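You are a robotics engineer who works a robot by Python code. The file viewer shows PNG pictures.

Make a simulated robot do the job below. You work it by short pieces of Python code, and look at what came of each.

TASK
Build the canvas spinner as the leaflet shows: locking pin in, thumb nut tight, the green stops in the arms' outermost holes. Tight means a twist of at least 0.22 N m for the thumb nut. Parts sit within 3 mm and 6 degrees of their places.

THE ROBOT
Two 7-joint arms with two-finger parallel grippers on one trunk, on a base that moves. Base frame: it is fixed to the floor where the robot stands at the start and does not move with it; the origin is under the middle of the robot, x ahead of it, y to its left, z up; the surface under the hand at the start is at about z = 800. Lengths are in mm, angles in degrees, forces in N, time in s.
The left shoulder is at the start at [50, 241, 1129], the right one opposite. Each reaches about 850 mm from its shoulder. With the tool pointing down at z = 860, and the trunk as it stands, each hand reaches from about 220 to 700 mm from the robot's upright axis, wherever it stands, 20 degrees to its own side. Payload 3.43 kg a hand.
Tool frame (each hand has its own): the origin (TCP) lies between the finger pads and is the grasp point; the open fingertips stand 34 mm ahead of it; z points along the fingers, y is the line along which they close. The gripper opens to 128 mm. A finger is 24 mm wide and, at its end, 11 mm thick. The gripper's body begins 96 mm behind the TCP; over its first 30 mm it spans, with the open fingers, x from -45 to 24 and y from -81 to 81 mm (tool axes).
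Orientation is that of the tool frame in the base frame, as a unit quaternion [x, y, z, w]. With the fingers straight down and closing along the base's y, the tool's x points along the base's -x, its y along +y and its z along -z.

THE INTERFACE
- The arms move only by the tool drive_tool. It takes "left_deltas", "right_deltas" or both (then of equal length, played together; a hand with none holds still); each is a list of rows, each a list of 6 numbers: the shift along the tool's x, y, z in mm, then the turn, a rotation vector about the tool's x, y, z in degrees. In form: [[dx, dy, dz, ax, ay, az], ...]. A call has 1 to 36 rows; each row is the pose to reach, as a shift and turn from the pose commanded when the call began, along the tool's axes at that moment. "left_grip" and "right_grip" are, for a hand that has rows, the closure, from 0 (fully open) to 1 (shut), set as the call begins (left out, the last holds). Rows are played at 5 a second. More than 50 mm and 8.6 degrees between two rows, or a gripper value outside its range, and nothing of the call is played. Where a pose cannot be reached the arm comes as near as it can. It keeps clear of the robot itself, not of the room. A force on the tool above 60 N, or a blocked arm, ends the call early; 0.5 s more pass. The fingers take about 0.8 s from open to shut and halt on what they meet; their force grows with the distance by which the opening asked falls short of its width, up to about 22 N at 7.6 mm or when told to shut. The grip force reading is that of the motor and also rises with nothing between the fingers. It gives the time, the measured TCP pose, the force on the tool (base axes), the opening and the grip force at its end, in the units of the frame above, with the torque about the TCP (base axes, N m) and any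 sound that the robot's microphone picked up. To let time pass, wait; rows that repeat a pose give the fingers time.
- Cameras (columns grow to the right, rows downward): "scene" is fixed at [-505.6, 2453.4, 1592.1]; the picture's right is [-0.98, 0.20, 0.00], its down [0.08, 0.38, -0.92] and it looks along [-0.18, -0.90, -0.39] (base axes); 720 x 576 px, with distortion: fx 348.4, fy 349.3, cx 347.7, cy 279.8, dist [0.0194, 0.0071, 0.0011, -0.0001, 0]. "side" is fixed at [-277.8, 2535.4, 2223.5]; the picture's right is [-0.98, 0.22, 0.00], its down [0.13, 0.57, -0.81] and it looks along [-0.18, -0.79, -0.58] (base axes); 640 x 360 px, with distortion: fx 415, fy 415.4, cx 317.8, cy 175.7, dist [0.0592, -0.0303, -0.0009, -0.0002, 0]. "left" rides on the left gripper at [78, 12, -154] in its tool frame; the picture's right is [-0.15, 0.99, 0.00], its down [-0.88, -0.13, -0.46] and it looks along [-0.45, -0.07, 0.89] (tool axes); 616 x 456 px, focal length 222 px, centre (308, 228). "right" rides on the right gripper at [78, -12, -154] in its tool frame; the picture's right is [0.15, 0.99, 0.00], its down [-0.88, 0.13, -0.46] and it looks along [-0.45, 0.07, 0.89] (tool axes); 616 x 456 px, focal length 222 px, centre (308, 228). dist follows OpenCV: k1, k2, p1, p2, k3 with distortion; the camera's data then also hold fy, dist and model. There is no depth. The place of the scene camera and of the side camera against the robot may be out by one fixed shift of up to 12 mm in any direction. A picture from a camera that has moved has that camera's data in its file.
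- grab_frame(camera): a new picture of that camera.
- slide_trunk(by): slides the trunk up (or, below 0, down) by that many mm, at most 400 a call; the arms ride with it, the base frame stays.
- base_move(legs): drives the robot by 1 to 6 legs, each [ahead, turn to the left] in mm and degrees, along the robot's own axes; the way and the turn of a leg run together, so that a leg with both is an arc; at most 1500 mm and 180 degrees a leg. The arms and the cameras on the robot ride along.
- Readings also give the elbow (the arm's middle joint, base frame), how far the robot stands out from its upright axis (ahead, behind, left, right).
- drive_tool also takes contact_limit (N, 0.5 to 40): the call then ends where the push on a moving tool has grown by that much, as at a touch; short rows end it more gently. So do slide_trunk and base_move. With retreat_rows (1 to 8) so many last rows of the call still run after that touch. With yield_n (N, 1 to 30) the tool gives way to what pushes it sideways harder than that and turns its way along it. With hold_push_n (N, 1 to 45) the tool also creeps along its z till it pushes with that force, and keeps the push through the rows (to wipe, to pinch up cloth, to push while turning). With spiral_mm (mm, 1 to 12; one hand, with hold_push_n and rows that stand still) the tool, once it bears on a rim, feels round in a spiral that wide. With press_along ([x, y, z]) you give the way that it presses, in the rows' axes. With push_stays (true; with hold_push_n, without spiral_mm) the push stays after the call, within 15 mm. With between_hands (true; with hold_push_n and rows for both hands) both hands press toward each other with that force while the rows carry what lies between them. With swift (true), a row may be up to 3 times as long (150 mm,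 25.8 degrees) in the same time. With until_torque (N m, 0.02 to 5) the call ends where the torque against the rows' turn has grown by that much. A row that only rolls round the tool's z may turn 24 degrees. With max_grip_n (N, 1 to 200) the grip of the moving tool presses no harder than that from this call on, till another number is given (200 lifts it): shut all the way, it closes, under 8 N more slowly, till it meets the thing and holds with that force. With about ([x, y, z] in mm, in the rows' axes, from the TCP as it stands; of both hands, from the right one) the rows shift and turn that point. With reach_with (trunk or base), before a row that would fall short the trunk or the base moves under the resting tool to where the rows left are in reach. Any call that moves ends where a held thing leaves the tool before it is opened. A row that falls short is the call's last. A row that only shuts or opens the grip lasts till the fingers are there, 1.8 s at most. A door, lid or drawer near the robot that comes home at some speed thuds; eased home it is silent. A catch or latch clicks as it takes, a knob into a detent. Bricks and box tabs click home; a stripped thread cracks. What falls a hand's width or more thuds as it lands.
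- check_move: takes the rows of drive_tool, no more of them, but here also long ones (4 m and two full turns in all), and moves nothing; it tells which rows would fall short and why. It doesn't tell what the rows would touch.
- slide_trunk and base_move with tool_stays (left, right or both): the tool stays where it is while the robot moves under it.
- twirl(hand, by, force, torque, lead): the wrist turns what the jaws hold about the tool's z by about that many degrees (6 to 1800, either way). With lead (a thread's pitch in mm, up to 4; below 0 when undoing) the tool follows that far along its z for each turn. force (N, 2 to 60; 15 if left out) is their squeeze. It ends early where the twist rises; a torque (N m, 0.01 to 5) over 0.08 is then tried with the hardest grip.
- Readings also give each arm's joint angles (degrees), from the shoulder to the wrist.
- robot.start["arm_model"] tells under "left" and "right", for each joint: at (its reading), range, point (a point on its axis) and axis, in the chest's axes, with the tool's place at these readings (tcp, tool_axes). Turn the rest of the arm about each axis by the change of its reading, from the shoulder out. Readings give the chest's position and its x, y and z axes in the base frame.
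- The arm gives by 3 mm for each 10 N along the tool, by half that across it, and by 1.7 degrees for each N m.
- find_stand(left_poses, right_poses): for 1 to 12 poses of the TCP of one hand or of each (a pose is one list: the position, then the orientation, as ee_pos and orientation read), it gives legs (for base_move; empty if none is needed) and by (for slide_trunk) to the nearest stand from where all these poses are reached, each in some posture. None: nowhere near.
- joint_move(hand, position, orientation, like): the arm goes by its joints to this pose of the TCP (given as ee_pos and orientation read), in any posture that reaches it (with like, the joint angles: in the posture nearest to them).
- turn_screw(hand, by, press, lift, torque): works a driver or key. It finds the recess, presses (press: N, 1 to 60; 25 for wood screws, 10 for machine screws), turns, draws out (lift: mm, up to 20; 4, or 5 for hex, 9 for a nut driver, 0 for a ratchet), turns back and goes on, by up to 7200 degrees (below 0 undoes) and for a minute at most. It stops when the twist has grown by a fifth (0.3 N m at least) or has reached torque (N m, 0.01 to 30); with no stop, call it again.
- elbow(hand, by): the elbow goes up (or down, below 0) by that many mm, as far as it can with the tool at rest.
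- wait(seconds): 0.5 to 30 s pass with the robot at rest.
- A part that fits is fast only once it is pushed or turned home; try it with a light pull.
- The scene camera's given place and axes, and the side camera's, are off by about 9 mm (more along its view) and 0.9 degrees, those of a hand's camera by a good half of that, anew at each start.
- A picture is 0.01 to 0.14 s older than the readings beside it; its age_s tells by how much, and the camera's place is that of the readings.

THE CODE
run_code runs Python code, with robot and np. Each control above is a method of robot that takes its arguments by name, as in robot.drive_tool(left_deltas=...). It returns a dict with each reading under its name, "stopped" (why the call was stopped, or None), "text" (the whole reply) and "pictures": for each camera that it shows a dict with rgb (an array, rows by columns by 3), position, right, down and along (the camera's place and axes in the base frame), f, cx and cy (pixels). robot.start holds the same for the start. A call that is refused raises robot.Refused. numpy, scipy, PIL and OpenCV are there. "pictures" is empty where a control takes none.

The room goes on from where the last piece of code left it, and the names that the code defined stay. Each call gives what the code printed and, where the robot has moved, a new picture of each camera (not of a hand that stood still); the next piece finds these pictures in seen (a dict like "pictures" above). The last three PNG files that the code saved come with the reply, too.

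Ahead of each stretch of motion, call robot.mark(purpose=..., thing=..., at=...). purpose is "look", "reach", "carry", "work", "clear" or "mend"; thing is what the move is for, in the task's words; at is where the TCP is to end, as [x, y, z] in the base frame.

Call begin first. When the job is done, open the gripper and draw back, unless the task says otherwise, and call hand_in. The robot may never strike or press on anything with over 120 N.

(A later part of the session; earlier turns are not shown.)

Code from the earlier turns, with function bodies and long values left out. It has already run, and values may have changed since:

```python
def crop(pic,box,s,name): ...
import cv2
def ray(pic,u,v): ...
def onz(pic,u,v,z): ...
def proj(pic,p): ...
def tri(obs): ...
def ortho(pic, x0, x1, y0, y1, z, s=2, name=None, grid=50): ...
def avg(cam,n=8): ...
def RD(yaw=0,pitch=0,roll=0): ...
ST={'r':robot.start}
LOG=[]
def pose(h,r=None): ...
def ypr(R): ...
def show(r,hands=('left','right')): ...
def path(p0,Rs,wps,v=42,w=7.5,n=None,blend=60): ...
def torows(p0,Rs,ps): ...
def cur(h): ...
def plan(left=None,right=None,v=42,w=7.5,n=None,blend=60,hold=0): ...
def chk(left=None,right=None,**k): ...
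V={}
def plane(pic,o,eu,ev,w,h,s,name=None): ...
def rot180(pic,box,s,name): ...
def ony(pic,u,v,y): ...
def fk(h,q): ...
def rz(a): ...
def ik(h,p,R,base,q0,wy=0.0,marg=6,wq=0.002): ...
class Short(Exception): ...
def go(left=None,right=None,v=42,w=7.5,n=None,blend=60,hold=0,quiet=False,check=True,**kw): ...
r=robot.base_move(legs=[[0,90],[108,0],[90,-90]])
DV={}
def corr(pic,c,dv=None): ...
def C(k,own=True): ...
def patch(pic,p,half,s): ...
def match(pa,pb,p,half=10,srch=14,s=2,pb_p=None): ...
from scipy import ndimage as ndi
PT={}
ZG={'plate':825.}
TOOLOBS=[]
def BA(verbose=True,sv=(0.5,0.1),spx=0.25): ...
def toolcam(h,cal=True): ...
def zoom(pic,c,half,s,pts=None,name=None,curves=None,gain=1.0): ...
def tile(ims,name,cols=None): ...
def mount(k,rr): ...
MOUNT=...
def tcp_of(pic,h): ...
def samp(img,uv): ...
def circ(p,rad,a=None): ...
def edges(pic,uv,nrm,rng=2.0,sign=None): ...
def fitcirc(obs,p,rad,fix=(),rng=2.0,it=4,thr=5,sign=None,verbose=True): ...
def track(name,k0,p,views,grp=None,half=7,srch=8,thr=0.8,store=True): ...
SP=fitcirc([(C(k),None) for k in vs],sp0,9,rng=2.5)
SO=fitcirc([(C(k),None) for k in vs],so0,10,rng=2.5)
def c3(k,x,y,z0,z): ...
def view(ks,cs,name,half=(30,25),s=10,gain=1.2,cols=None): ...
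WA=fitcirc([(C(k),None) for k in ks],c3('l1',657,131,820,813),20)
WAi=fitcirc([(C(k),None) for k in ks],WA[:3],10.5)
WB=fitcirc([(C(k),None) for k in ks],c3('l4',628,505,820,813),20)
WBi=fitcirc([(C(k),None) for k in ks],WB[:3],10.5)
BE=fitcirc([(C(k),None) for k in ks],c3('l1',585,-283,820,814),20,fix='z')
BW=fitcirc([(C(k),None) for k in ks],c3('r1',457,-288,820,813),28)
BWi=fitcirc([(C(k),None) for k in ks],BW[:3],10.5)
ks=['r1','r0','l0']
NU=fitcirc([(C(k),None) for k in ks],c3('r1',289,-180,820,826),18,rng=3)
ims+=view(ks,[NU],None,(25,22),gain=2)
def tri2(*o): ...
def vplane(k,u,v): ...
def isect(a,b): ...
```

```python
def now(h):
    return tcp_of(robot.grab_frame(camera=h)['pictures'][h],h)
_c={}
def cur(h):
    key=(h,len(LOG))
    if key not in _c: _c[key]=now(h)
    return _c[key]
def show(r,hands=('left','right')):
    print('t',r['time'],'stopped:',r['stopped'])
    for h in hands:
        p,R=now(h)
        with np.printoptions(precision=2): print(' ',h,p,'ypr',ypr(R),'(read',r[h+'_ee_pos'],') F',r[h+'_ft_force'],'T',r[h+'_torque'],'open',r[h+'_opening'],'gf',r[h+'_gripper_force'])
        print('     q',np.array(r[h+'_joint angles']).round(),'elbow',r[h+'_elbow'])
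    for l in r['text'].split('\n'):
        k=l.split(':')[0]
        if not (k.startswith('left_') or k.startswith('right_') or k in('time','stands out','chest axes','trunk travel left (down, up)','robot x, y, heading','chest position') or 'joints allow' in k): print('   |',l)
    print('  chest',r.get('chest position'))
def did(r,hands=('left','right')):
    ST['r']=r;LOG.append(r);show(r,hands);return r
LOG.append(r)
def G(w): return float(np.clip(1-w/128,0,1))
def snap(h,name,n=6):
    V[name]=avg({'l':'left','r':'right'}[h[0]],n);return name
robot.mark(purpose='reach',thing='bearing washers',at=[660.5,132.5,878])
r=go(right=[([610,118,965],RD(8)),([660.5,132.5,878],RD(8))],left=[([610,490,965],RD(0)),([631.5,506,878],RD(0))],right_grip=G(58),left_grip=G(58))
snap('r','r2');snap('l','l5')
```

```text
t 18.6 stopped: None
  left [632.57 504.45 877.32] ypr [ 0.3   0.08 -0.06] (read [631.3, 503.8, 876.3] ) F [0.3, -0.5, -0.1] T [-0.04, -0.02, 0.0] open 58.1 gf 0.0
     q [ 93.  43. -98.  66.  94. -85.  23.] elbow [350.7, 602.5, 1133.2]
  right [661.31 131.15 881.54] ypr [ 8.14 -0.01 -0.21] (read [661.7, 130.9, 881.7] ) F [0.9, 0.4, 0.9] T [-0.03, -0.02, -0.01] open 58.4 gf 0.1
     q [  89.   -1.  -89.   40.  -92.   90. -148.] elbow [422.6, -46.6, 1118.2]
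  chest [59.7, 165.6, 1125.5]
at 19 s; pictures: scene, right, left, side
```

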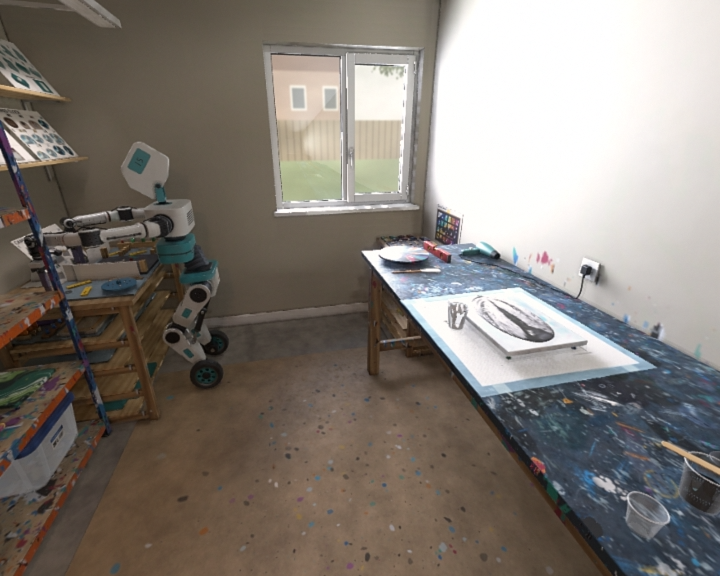

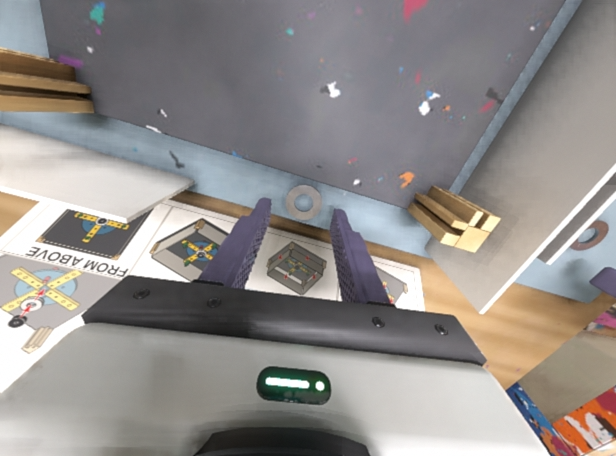

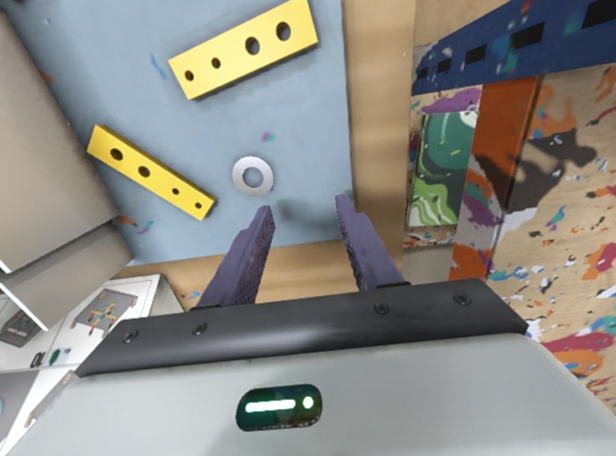

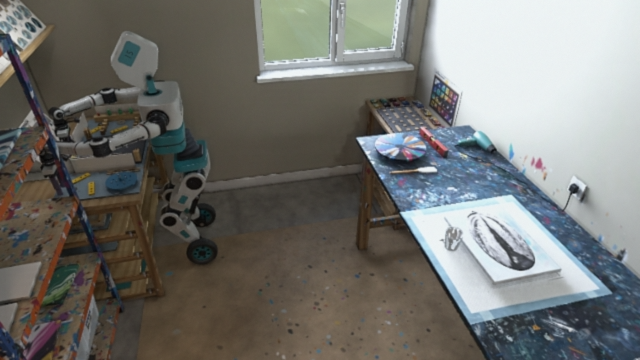

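```python
print(onz(C('l5'),253,175,813),onz(C('r2'),590,237,813))
a=ortho(C('l5'),470,700,290,600,810,2.5,grid=20);b=ortho(C('l4'),470,700,290,600,810,2.5,grid=20)
tile([a,b],'a.png')
a=ortho(C('r2'),520,720,-120,520,810,2.4,grid=20);tile([a],'b.png')
tile([zoom(V['l5'],(270,185),(60,45),6),zoom(V['r2'],(303,205),(60,45),6)],'c.png')
```

```text
[599.2 458.9 813. ] [603.5 462.6 813. ]
at 19 s; pictures: a.png, b.png, c.png
```

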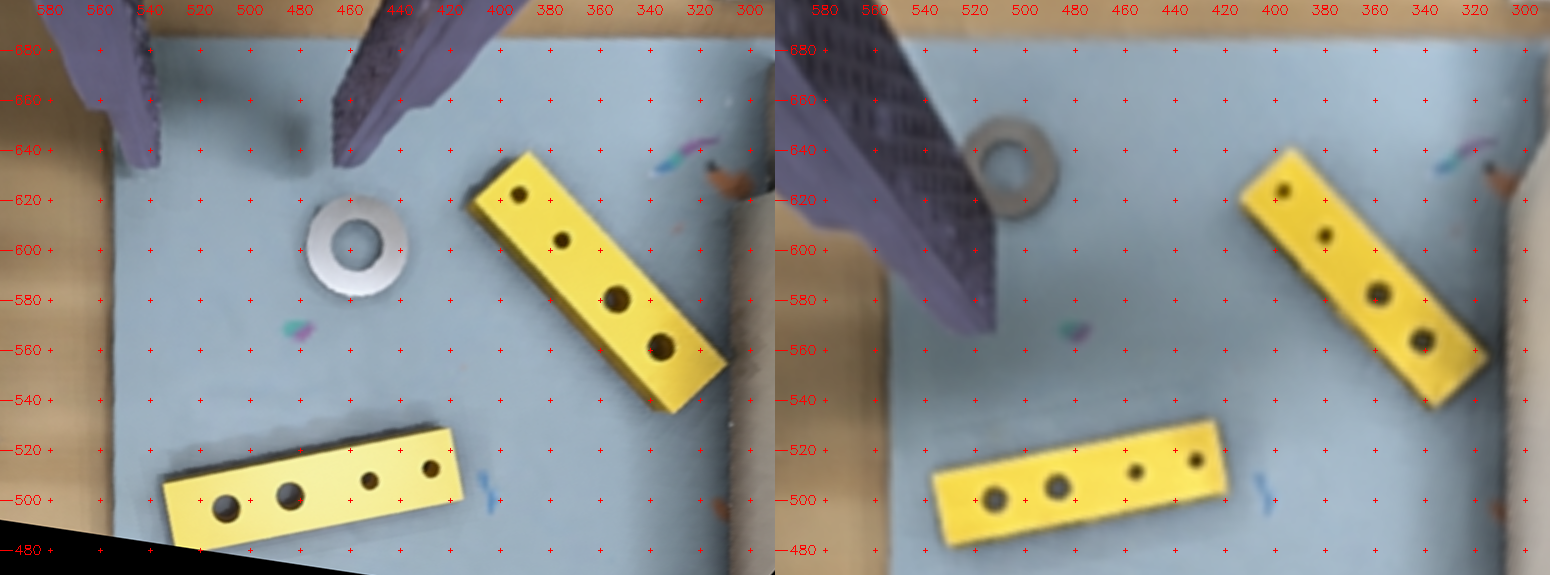

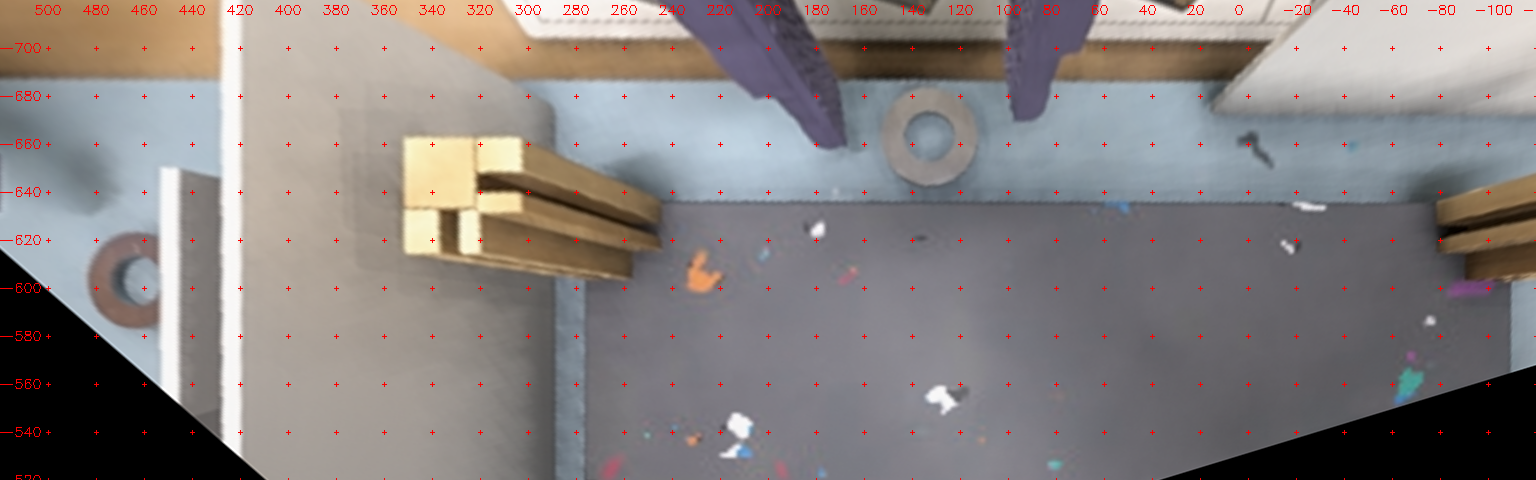

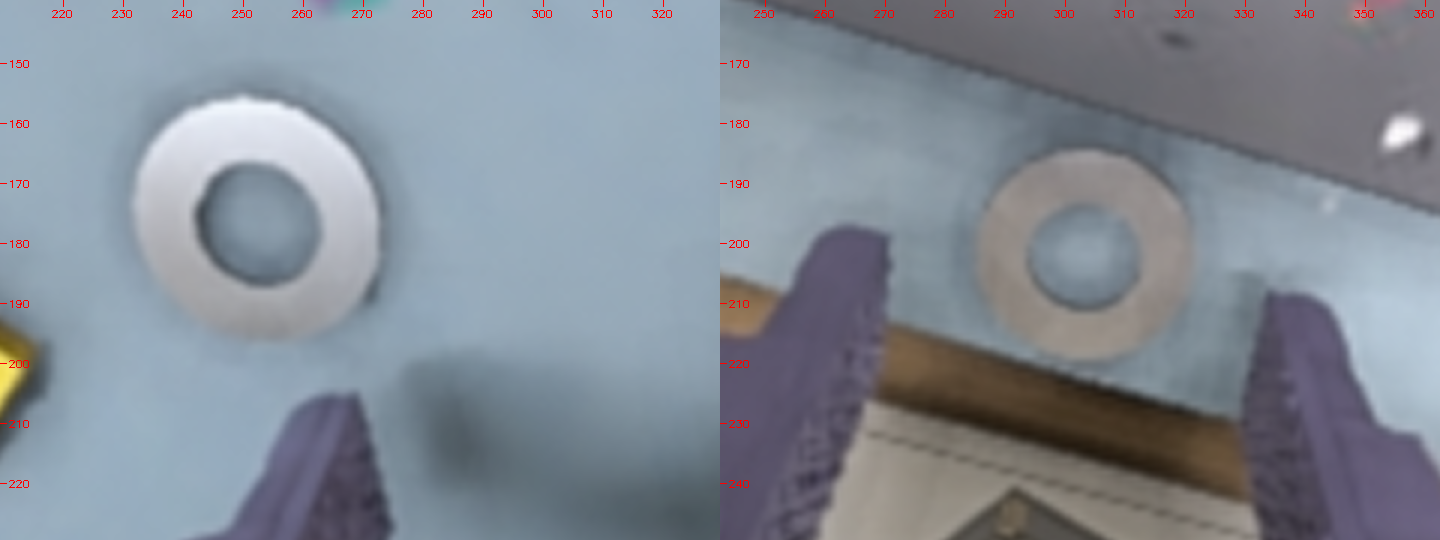

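```python
def addview(k,srch=5,thr=0.88,half=8):
    n=0
    for name,P_ in PT.items():
        if not P_['grp'] or k in P_['obs']: continue
        p=P_['p'];pk=C(k)
        uv=proj(pk,p)[0]
        if not(5<uv[0]<611 and 5<uv[1]<300): continue
        refs=sorted(P_['obs'],key=lambda j:np.linalg.norm(C(j)['position']-p)+1e3*(np.linalg.norm(P_.get('res',{}).get(j,[0]))>.4))
        j=refs[0];q=onz(C(j),*P_['obs'][j],p[2])
        m=match(C(j),pk,q,half,srch)
        if m and m[1]>thr: P_['obs'][k]=proj(pk,m[0])[0];n+=1
    return n
def newfeat(k,x0,x1,y0,y1,grp,views,mind=12,excl=None,th=18):
    z=ZG[grp];im=ortho(C(k),x0,x1,y0,y1,z,2,grid=0)
    g=cv2.GaussianBlur(im.astype(np.float32),(0,0),1.5);d=np.linalg.norm(g-cv2.medianBlur(im,31).astype(np.float32),axis=2)
    mx=(d==ndi.maximum_filter(d,31))&(d>th);n=0
    for i,j in zip(*np.nonzero(mx)):
        f=np.array([x1-(i+.5)/2,y1-(j+.5)/2,z])
        if min(np.linalg.norm(f-P_['p']) for P_ in PT.values())<mind or (excl and excl(f)): continue
        o={k:proj(C(k),f)[0]}
        for v in views:
            m=match(C(k),C(v),f,8,4)
            if m and m[1]>.88 and np.linalg.norm(m[0]-f)<2.5: o[v]=proj(C(v),m[0])[0]
        if len(o)>=3: PT['f%d'%len(PT)]=dict(p=f,grp=grp,obs=o);n+=1
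    return n
print(addview('r2'),addview('l5'))
print(newfeat('r2',500,622,-75,230,'plate',['l0','l1','l3','l4','r1']))
BA()
WA=fitcirc([(C('r2'),None)],[661,132.5,813.5],20,fix='z');WAi=fitcirc([(C('r2'),None)],WA[:3],10.5,fix='z')
WB=fitcirc([(C('l5'),None)],[600,458,813.5],20,fix='z');WBi=fitcirc([(C('l5'),None)],WB[:3],10.5,fix='z')
tile(view(['r2'],[WA,WAi],None)+view(['l5'],[WB,WBi],None),'a.png')
```

```text
5 2
3
L [ 3.46 -1.48  1.73 -0.18  0.03  0.51] sd [0.32 0.35 0.54 0.08 0.07 0.07]
R [ 6.73 -2.24 -6.7   0.13 -0.01 -0.58] sd [0.4  0.44 0.54 0.1  0.08 0.08]
{'mat': np.float64(809.1), 'plate': np.float64(827.1)} [0.67 0.62]
  l0 46 med res 0.10 [-0.15 -0.23 -0.58  0.02  0.03  0.03]
  l1 16 med res 0.10 [ 0.11 -0.44  0.05  0.05 -0.02  0.01]
  l3 52 med res 0.08 [ 0.57  0.09  0.58 -0.05  0.03  0.  ]
  l4 44 med res 0.07 [-0.28  0.49  0.1  -0.04 -0.   -0.03]
  l5 2 med res 0.09 [ 0.17 -0.01 -0.08  0.01  0.02 -0.  ]
  r0 29 med res 0.09 [-0.17  0.18 -0.04 -0.06 -0.02 -0.01]
  r1 44 med res 0.09 [-0.18  0.23  0.04 -0.03 -0.08 -0.04]
  r2 8 med res 0.05 [ 0.01 -0.48 -0.28  0.1   0.01 -0.04]
circle [660.85 132.32 813.5   19.82] n 60 med 0.12
circle [660.89 132.06 813.5   10.49] n 60 med 0.09
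circle [601.06 458.35 813.5   19.91] n 60 med 0.11
circle [601.16 458.49 813.5   10.26] n 60 med 0.1
at 19 s; pictures: a.png
```

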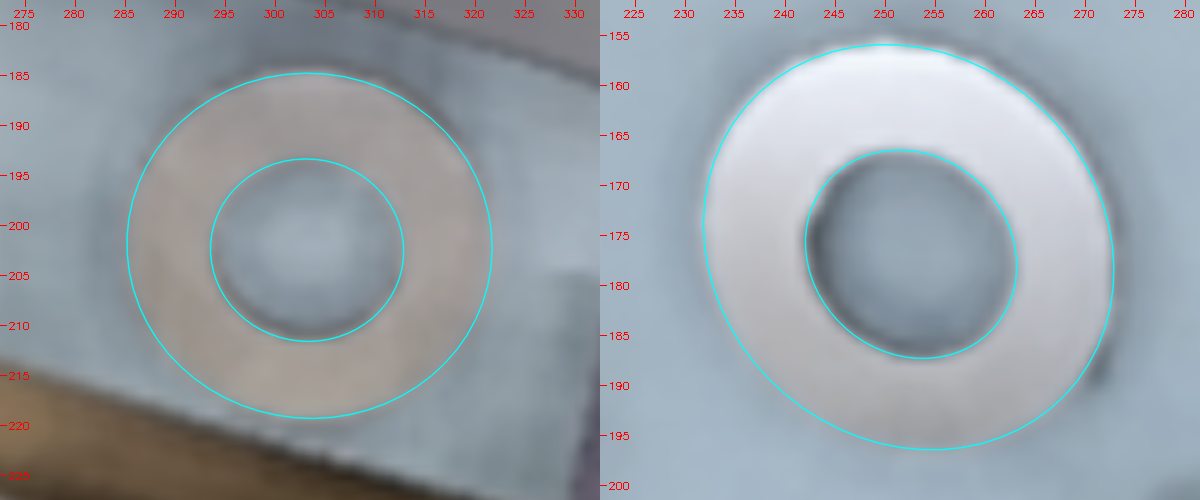

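```python
robot.mark(purpose='reach',thing='bearing washers',at=[660.9,132.2,844])
r=go(right=[([660.9,132.2,849],RD(8))],left=[([603,461,872],RD(0)),([601.1,458.4,850],RD(0))],v=25,blend=20)
r=go(right=[([660.9,132.2,840],RD(8))],n=6,contact_limit=2.5)
snap('r','r3');snap('l','l6')
print(robot.wait(seconds=0.5)['right_ft_force'] if False else '')
```

```text
t 20.1 stopped: None
  left [600.51 457.99 850.22] ypr [-0.34  0.14 -0.13] (read [599.8, 458.2, 850.7] ) F [0.1, 0.1, 0.2] T [-0.01, 0.0, -0.02] open 58.1 gf 0.1
     q [ 90.  44. -98.  79.  92. -82.  34.] elbow [343.0, 609.9, 1124.1]
  right [659.97 133.83 847.2 ] ypr [ 7.82 -0.1   0.18] (read [660.5, 132.2, 847.2] ) F [-0.4, -0.4, 0.4] T [-0.02, 0.0, 0.03] open 58.4 gf 0.0
     q [  86.   -2.  -90.   38.  -93.   87. -148.] elbow [419.7, -48.6, 1103.6]
  chest [59.8, 165.6, 1125.5]
t 21.3 stopped: stopped in row 4 (right hand): the force on the tool changed by as much as was asked; the commanded pose now lies on the row's line, as far along as the tool got
  right [661.7  133.15 845.93] ypr [7.77 0.01 0.09] (read [660.6, 131.7, 846.1] ) F [0.8, 0.4, -0.3] T [0.03, 0.0, -0.03] open 58.4 gf 0.0
     q [  85.   -1.  -90.   38.  -93.   87. -148.] elbow [419.8, -45.3, 1100.2]
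   | stopped in row 4 (right hand): the force on the tool changed by as much as was asked; the commanded pose now lies on the row's line, as far along as the tool got
  chest [59.8, 165.6, 1125.4]
at 21 s; pictures: scene, right, left, side
```

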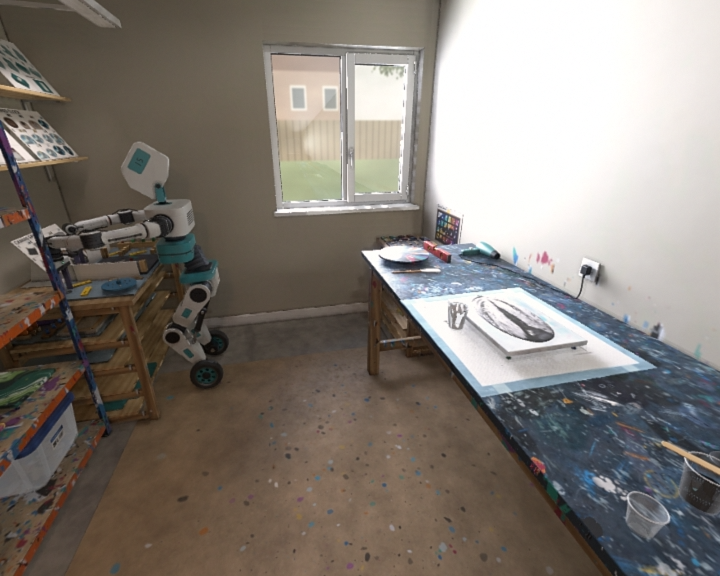

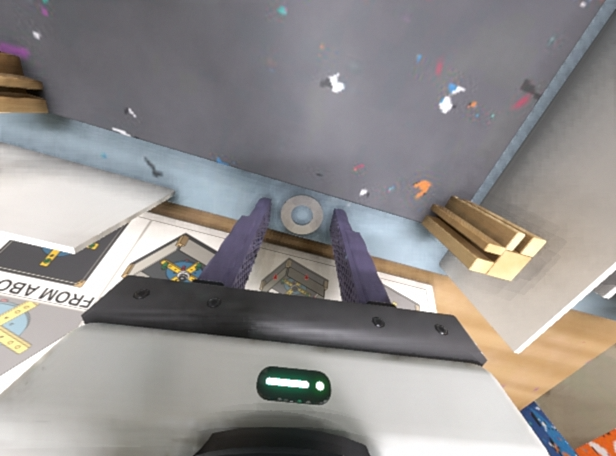

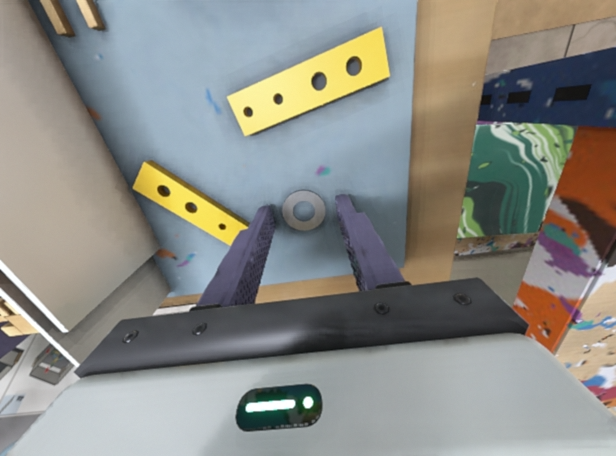

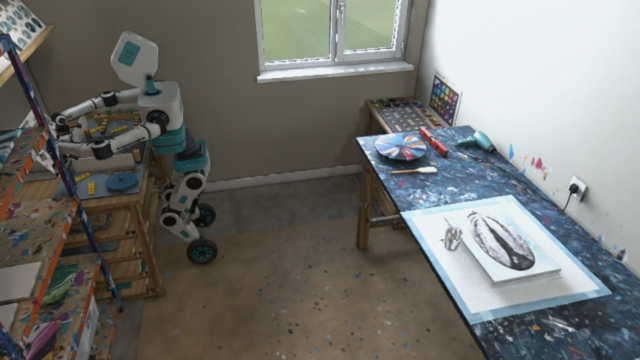

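```python
print(addview('r3'),addview('l6'))
BA('short')
def TP(k):
    return tcp_of(corr(V[k],np.zeros(6),DV.get(k)),k[0])
def intool(k,p):
    a,R=TP(k);return R.T@(np.array(p[:3])-a)
with np.printoptions(precision=2):
    for k in('r2','r3','l5','l6'): print(k,TP(k)[0],ypr(TP(k)[1]),DV[k])
    WA=fitcirc([(C('r2'),None),(C('r3'),None)],WA[:3],20);w=fitcirc([(C('r3'),None)],WA[:3],20,fix='r');print(intool('r3',WA),intool('r3',w))
    WB=fitcirc([(C('l5'),None),(C('l6'),None)],WB[:3],20);w=fitcirc([(C('l6'),None)],WB[:3],20,fix='r');print(intool('l6',WB),intool('l6',w))
ims=[]
for h,k in(('r','r3'),('l','l6')):
    op=58.2;pts=proj(toolcam(h),[[sx*11.1,sy*op/2,34] for sx in(-1,1) for sy in(-1,1)])
    ims.append(zoom(V[k],(303,212),(55,30),12,pts,gain=1.2))
tile(ims,'a.png',1)
```

```text
8 2
L [ 3.56 -1.52  1.71 -0.19  0.03  0.49] sd [0.32 0.35 0.53 0.08 0.07 0.07]
R [ 6.61 -2.29 -6.76  0.13 -0.   -0.61] sd [0.38 0.42 0.54 0.1  0.08 0.07]
{'mat': np.float64(809.0), 'plate': np.float64(827.0)} [0.62 0.58]
r2 [660.79 131.19 881.42] [ 8.16 -0.08 -0.21] [ 0.15 -0.29 -0.11  0.06  0.01 -0.01]
r3 [661.02 132.12 845.91] [ 7.82 -0.07 -0.01] [-0.64 -0.56 -0.41  0.09 -0.05 -0.08]
l5 [632.59 504.77 877.3 ] [ 0.3   0.08 -0.03] [ 0.23 -0.02  0.01  0.    0.03  0.01]
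l6 [600.34 458.76 850.77] [-0.33  0.1  -0.13] [ 0.21 -0.13 -0.18  0.03  0.03 -0.01]
circle [661.39 132.53 812.77  19.95] n 120 med 0.1
circle [661.48 132.53 812.57  20.  ] n 60 med 0.1
[-0.47  0.35 33.13] [-0.55  0.35 33.34]
circle [601.55 458.04 811.98  19.99] n 120 med 0.12
circle [601.82 457.93 811.5   20.  ] n 60 med 0.09
[-1.15 -0.62 38.79] [-1.42 -0.74 39.27]
at 21 s; pictures: a.png
```

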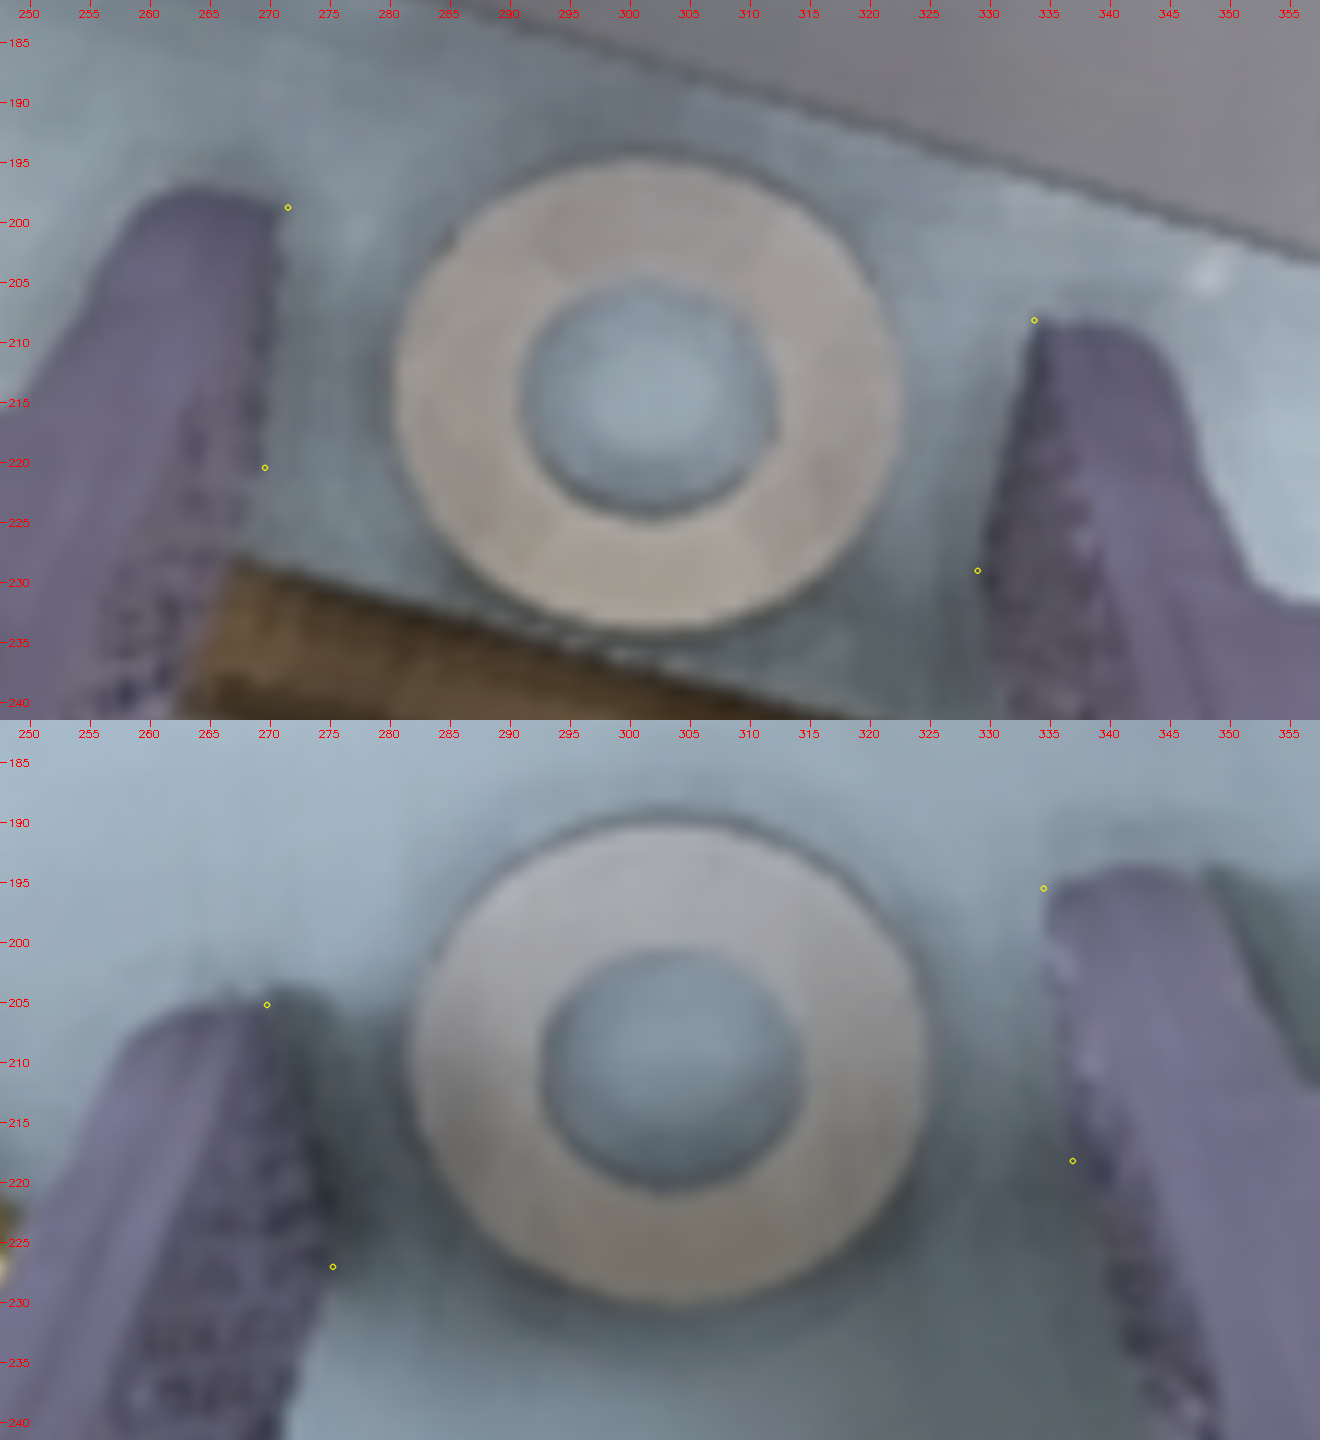

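```python
robot.mark(purpose='reach',thing='second bearing washer',at=[601.4,458.1,845.5])
p,R=cur('left');pt,_=TP('l6')
r=go(left=[(p+np.array([601.5,458.1,842])-pt,RD(0))],n=6,contact_limit=2.5)
snap('l','l7')
robot.mark(purpose='reach',thing='bearing washers',at=[661,132.3,846])
Z=[0,0,0,0,0,0]
r=did(robot.drive_tool(right_deltas=[Z],left_deltas=[Z],right_grip=G(28),left_grip=G(28)))
snap('r','r4');snap('l','l8')
tile([zoom(V['r4'],(303,212),(55,35),7),zoom(V['l8'],(303,212),(55,35),7)],'a.png')
```

```text
t 22.9 stopped: stopped in row 6 (left hand): the force on the tool changed by as much as was asked; the commanded pose now lies on the row's line, as far along as the tool got
  left [600.44 458.21 846.66] ypr [-0.24  0.11 -0.06] (read [601.3, 457.8, 846.3] ) F [-0.8, -0.3, 0.3] T [0.03, 0.0, 0.01] open 58.1 gf 0.1
     q [ 90.  44. -98.  79.  92. -82.  34.] elbow [343.8, 612.8, 1124.4]
   | stopped in row 6 (left hand): the force on the tool changed by as much as was asked; the commanded pose now lies on the row's line, as far along as the tool got
  chest [59.8, 165.6, 1125.4]
t 23.6 stopped: None
  left [601.4  458.92 846.24] ypr [ 0.42  0.15 -0.13] (read [601.3, 457.9, 846.3] ) F [0.8, -0.5, 0.2] T [-0.01, 0.01, 0.0] open 38.9 gf 21.9
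     q [ 90.  44. -98.  79.  92. -82.  35.] elbow [343.8, 612.8, 1124.4]
  right [661.72 133.26 845.94] ypr [7.78 0.02 0.09] (read [660.6, 131.7, 846.1] ) F [-0.2, -0.7, -0.9] T [0.01, 0.02, -0.01] open 38.9 gf 21.8
     q [  85.   -1.  -90.   38.  -93.   86. -148.] elbow [419.8, -45.3, 1100.2]
  chest [59.8, 165.6, 1125.4]
at 24 s; pictures: scene, right, left, side, a.png
```

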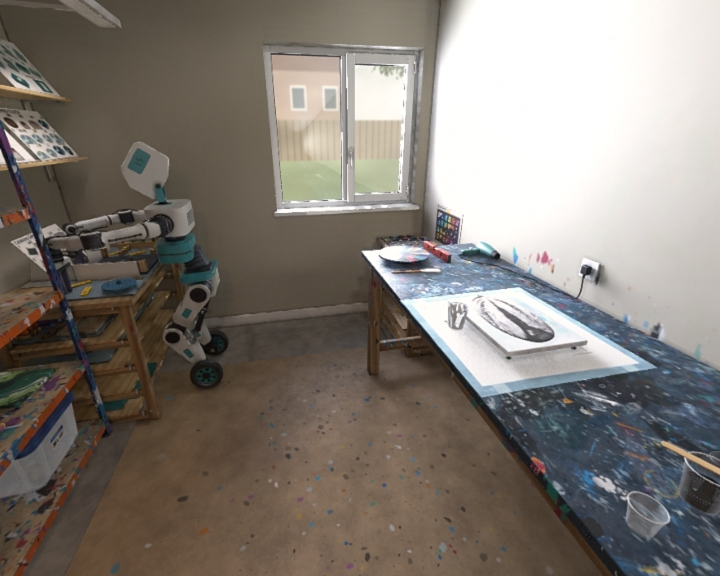

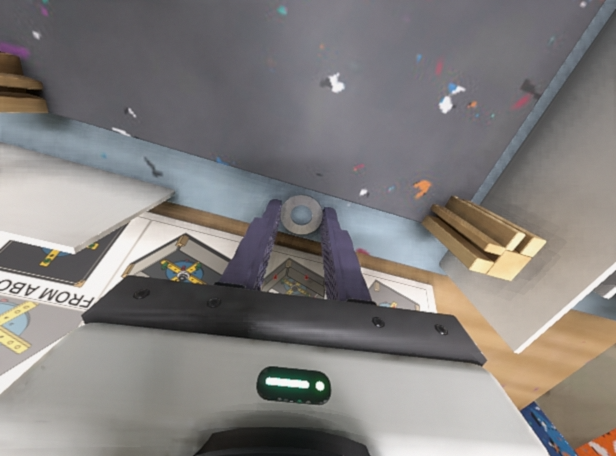

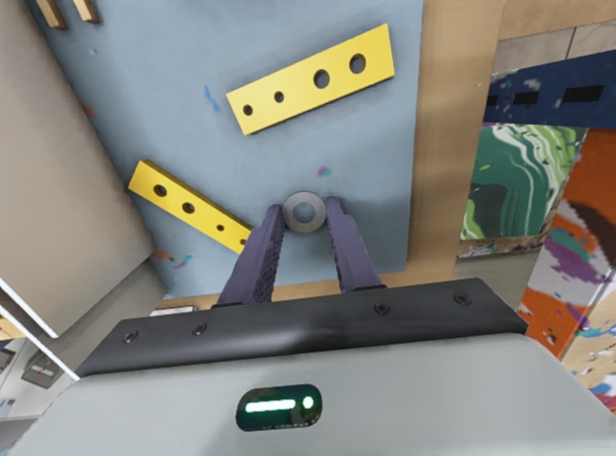

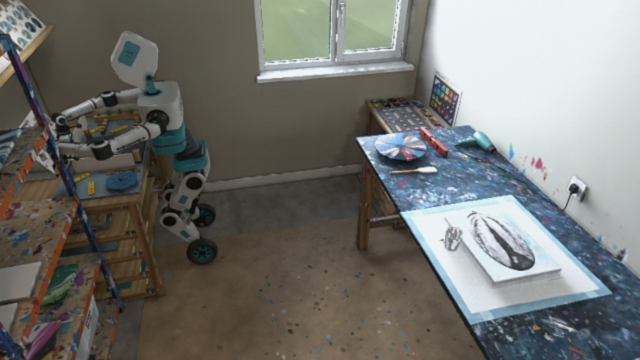

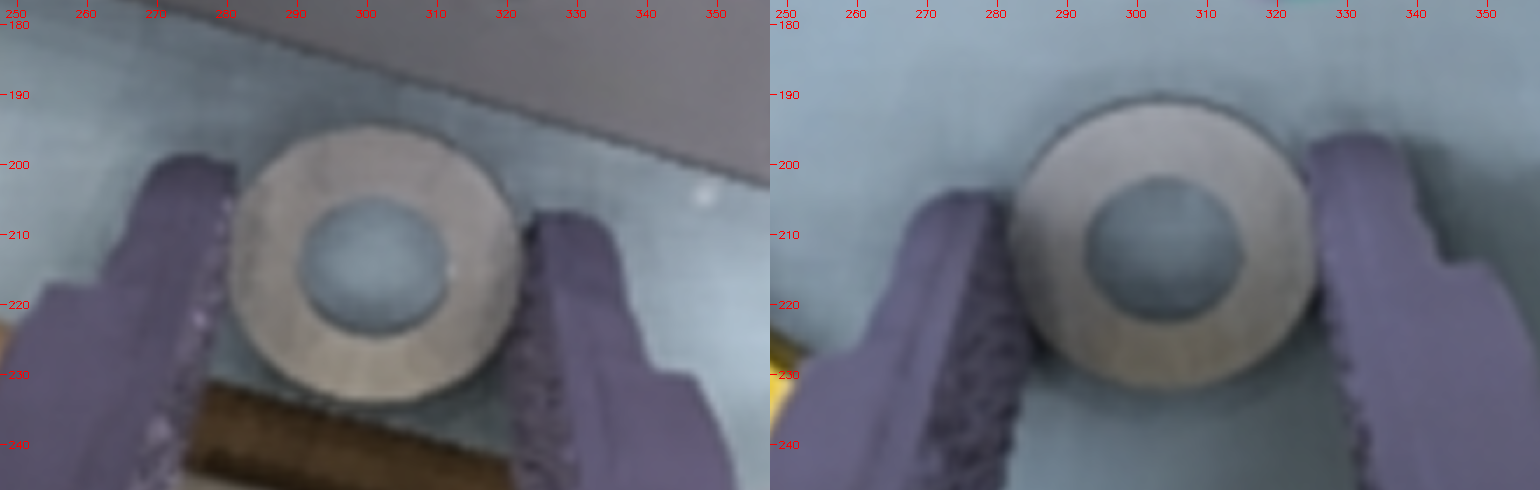

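```python
import inspect
src=inspect.getsource(BA) if False else None
TOOLOBS.clear()
for h,op,o in(('l',129.3,[(232.6,211.0),(239.4,232.4),(374.6,189.0),(375.2,213.0)]),('r',129.3,[(232.6,192.6),(232.8,216.0),(369.7,213.5),(363.5,233.6)])):
    for (sx,sy),u in zip([(1,-1),(-1,-1),(1,1),(-1,1)],o):
        t,Rm=MOUNT[h];TOOLOBS.append((h,Rm.T@(np.array([11.2*sx,sy*op/2,34])-t),np.array(u),1/0.6))
print(addview('l7'),addview('l8'),addview('r4'))
BA(sv=(0.6,0.15))
with np.printoptions(precision=2):
    for k in('l7','l8','r3','r4'): print(k,TP(k)[0],ypr(TP(k)[1]))
    print([PT[n]['obs']['l7']-PT[n]['obs']['l8'] for n in PT if 'l7' in PT[n]['obs'] and 'l8' in PT[n]['obs']])
vs=['l0','l3','l4','r1']
SP=fitcirc([(C(k),None) for k in vs],SP[:3]+[0,0,1.5],9.2);SO=fitcirc([(C(k),None) for k in vs],SO[:3]+[0,0,1.5],9.3)
robot.mark(purpose='carry',thing='first bearing washer',at=[450.5,85.5,864])
r=go(right=[([655,131,895],RD(8)),([560,110,925],RD(8)),([SP[0],SP[1],908],RD(8))],blend=50)
snap('r','r5');print(addview('r5'));BA('short',sv=(0.6,0.15))
tile([zoom(V['r5'],(303,205),(55,45),12)],'a.png')
```

```text
2 2 8
L [ 3.58 -1.33 -0.06 -0.18  0.03  0.48] sd [0.39 0.42 0.63 0.1  0.08 0.08]
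R [ 6.54 -2.02 -8.52  0.18  0.03 -0.62] sd [0.46 0.49 0.63 0.12 0.09 0.09]
{'mat': np.float64(810.6), 'plate': np.float64(828.6)} [0.71 0.68]
  l0 46 med res 0.09 [-0.25 -0.22 -0.63  0.    0.04  0.04]
  l1 16 med res 0.10 [ 0.18 -0.16  0.06 -0.03  0.01  0.02]
  l3 52 med res 0.08 [ 0.66  0.14  0.67 -0.06  0.03  0.  ]
  l4 44 med res 0.07 [-0.21  0.55  0.15 -0.04  0.01 -0.02]
  l5 2 med res 0.08 [ 0.29  0.05 -0.12  0.01  0.04  0.01]
  l6 2 med res 0.13 [ 0.23 -0.05 -0.34  0.04  0.05 -0.03]
  l7 2 med res 0.10 [ 0.11  0.02  0.45 -0.04  0.05 -0.  ]
  l8 2 med res 0.04 [-0.17 -0.3  -0.09  0.07 -0.05  0.01]
  r0 29 med res 0.10 [-0.07  0.29  0.09 -0.12 -0.04 -0.  ]
  r1 44 med res 0.09 [ 0.02  0.37  0.16 -0.07 -0.09 -0.02]
  r2 8 med res 0.06 [ 0.29 -0.15 -0.03  0.07  0.03 -0.01]
  r3 8 med res 0.04 [-0.47 -0.44 -0.33  0.1  -0.04 -0.07]
  r4 8 med res 0.08 [-0.39 -0.44 -0.23  0.11 -0.08 -0.08]
l7 [600.83 458.41 846.33] [-0.22  0.16 -0.03]
l8 [600.87 458.68 846.09] [ 0.38  0.08 -0.16]
r3 [661.08 132.37 845.88] [ 7.82 -0.08  0.01]
r4 [661.13 132.44 845.79] [ 7.81 -0.08 -0.03]
[array([-0.2 , -0.26]), array([-0.91,  0.99])]
circle [450.65  85.55 859.67   9.22] n 240 med 0.2
circle [418.45  52.98 854.78   9.36] n 240 med 0.1
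t 25.8 stopped: None
  right [448.77  83.92 910.63] ypr [7.81 0.08 0.12] (read [448.6, 83.2, 910.0] ) F [0.1, 0.0, 0.4] T [0.0, 0.0, 0.0] open 38.9 gf 22.1
     q [  90.   30.  -86.  112.  -89.   94. -105.] elbow [389.2, -211.4, 1127.3]
  chest [59.8, 165.5, 1125.4]
35
L [ 3.47 -1.31 -0.14 -0.17  0.05  0.48] sd [0.39 0.42 0.63 0.09 0.08 0.08]
R [ 6.65 -2.03 -8.39  0.18  0.01 -0.63] sd [0.41 0.42 0.63 0.1  0.08 0.08]
{'mat': np.float64(810.7), 'plate': np.float64(828.7)} [0.7  0.67]
at 26 s; pictures: scene, right, side, a.png
```

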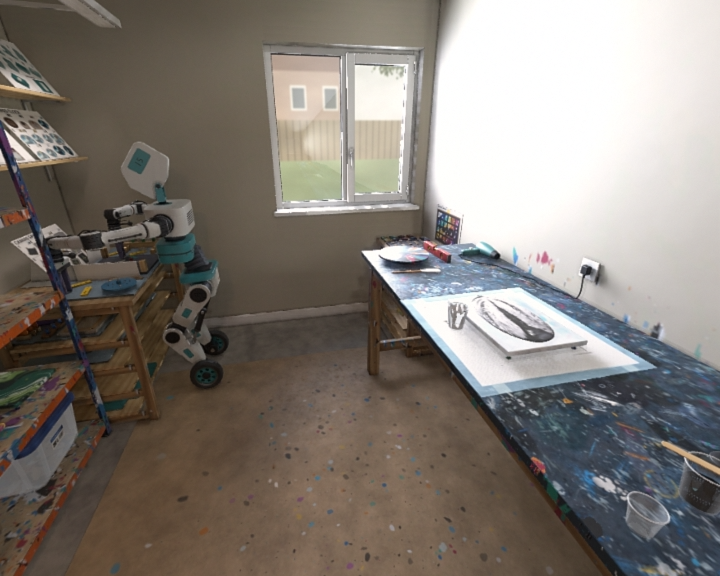

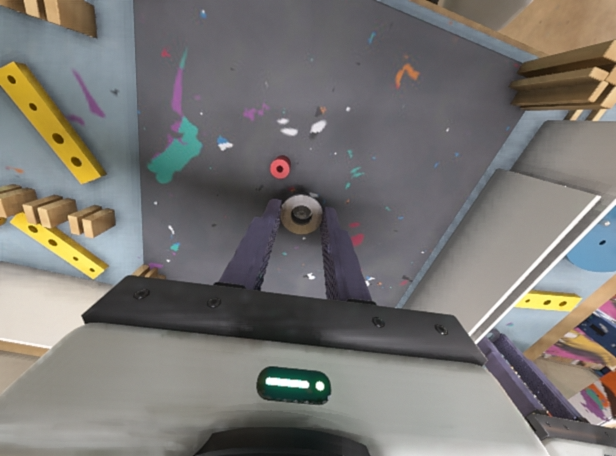

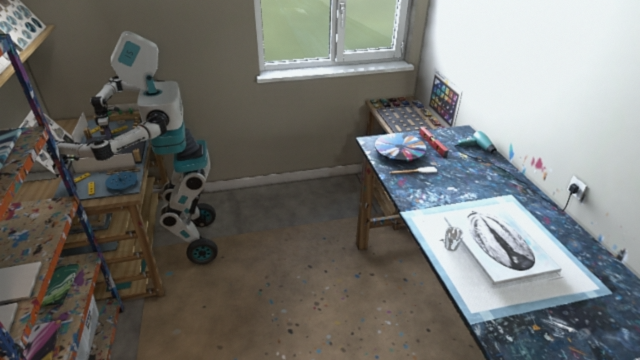

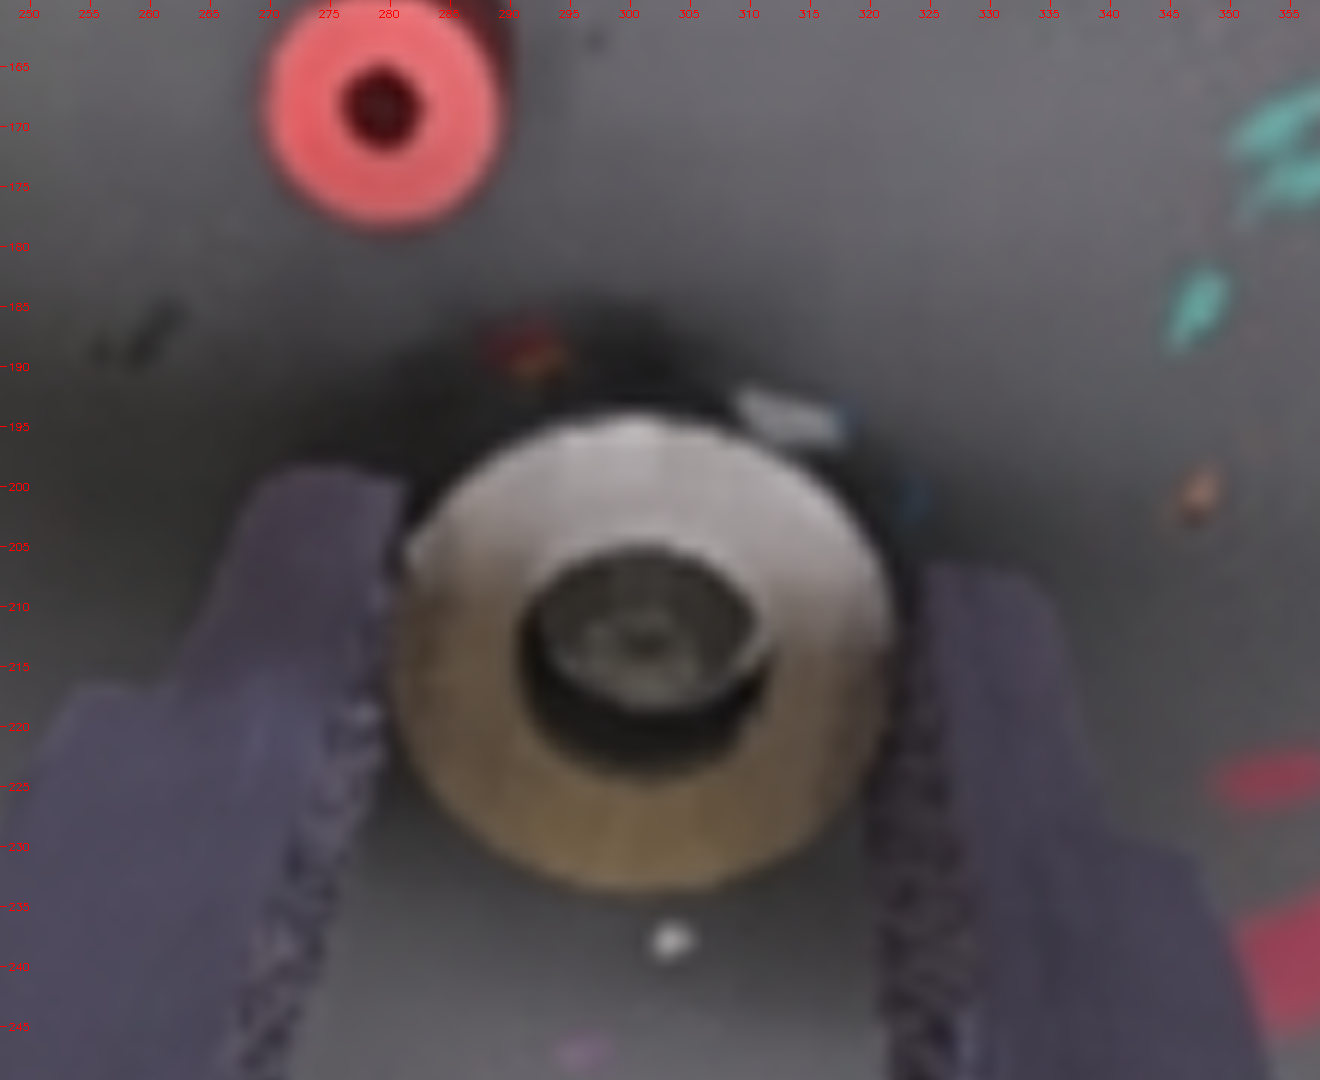

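```python
def tcam(k):
    d=toolcam(k[0]);d['rgb']=V[k]['rgb'];return d
with np.printoptions(precision=2):
    print(TP('r5')[0],ypr(TP('r5')[1]),DV['r5'])
    w=fitcirc([(tcam('r5'),None)],[0,0,31],20,fix='r');wi=fitcirc([(tcam('r5'),None)],w[:3],10.5,fix='z')
    w4=fitcirc([(tcam('r4'),None)],[0,0,31],20,fix='r');wl=fitcirc([(tcam('l8'),None)],[0,0,31],20,fix='r');wl2=fitcirc([(tcam('l8'),None)],wl[:3],10.5,fix='z')
    so=fitcirc([(C('r5'),None)],SO[:3],9.2,fix='z');soi=fitcirc([(C('r5'),None)],SO[:3],3.2,fix='z')
    SO=fitcirc([(C(k),None) for k in vs+['r5']],SO[:3],9.3)
    print('spindle in tool',intool('r5',SP))
im=zoom(C('r5'),(295,195),(45,45),12,curves=[proj(C('r5'),circ(SP+[0,0,.8,0],8.5)),proj(C('r5'),circ([SP[0],SP[1],828.7],10)),proj(toolcam('r'),circ(w,20)),proj(toolcam('r'),circ(wi,wi[3])),proj(C('r5'),circ(SO,SO[3]))],gain=1.8);tile([im],'a.png')
```

```text
[449.19  84.28 910.06] [7.79 0.11 0.1 ] [ 0.32  0.12  0.74 -0.02 -0.03  0.  ]
circle [ 1.18 -0.29 30.09 20.  ] n 60 med 0.19
circle [ 1.07 -0.25 30.09  9.96] n 60 med 0.11
circle [ 0.3  -0.19 31.5  20.  ] n 60 med 0.1
circle [-0.27 -0.09 32.75 20.  ] n 60 med 0.1
circle [-0.15 -0.15 32.75 10.39] n 60 med 0.1
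circle [418.3   52.97 854.78   9.15] n 60 med 0.1
circle [418.31  52.89 854.78   3.16] n 60 med 0.09
circle [418.35  52.95 854.91   9.27] n 300 med 0.1
spindle in tool [-1.53  0.98 50.39]
at 26 s; pictures: a.png
```

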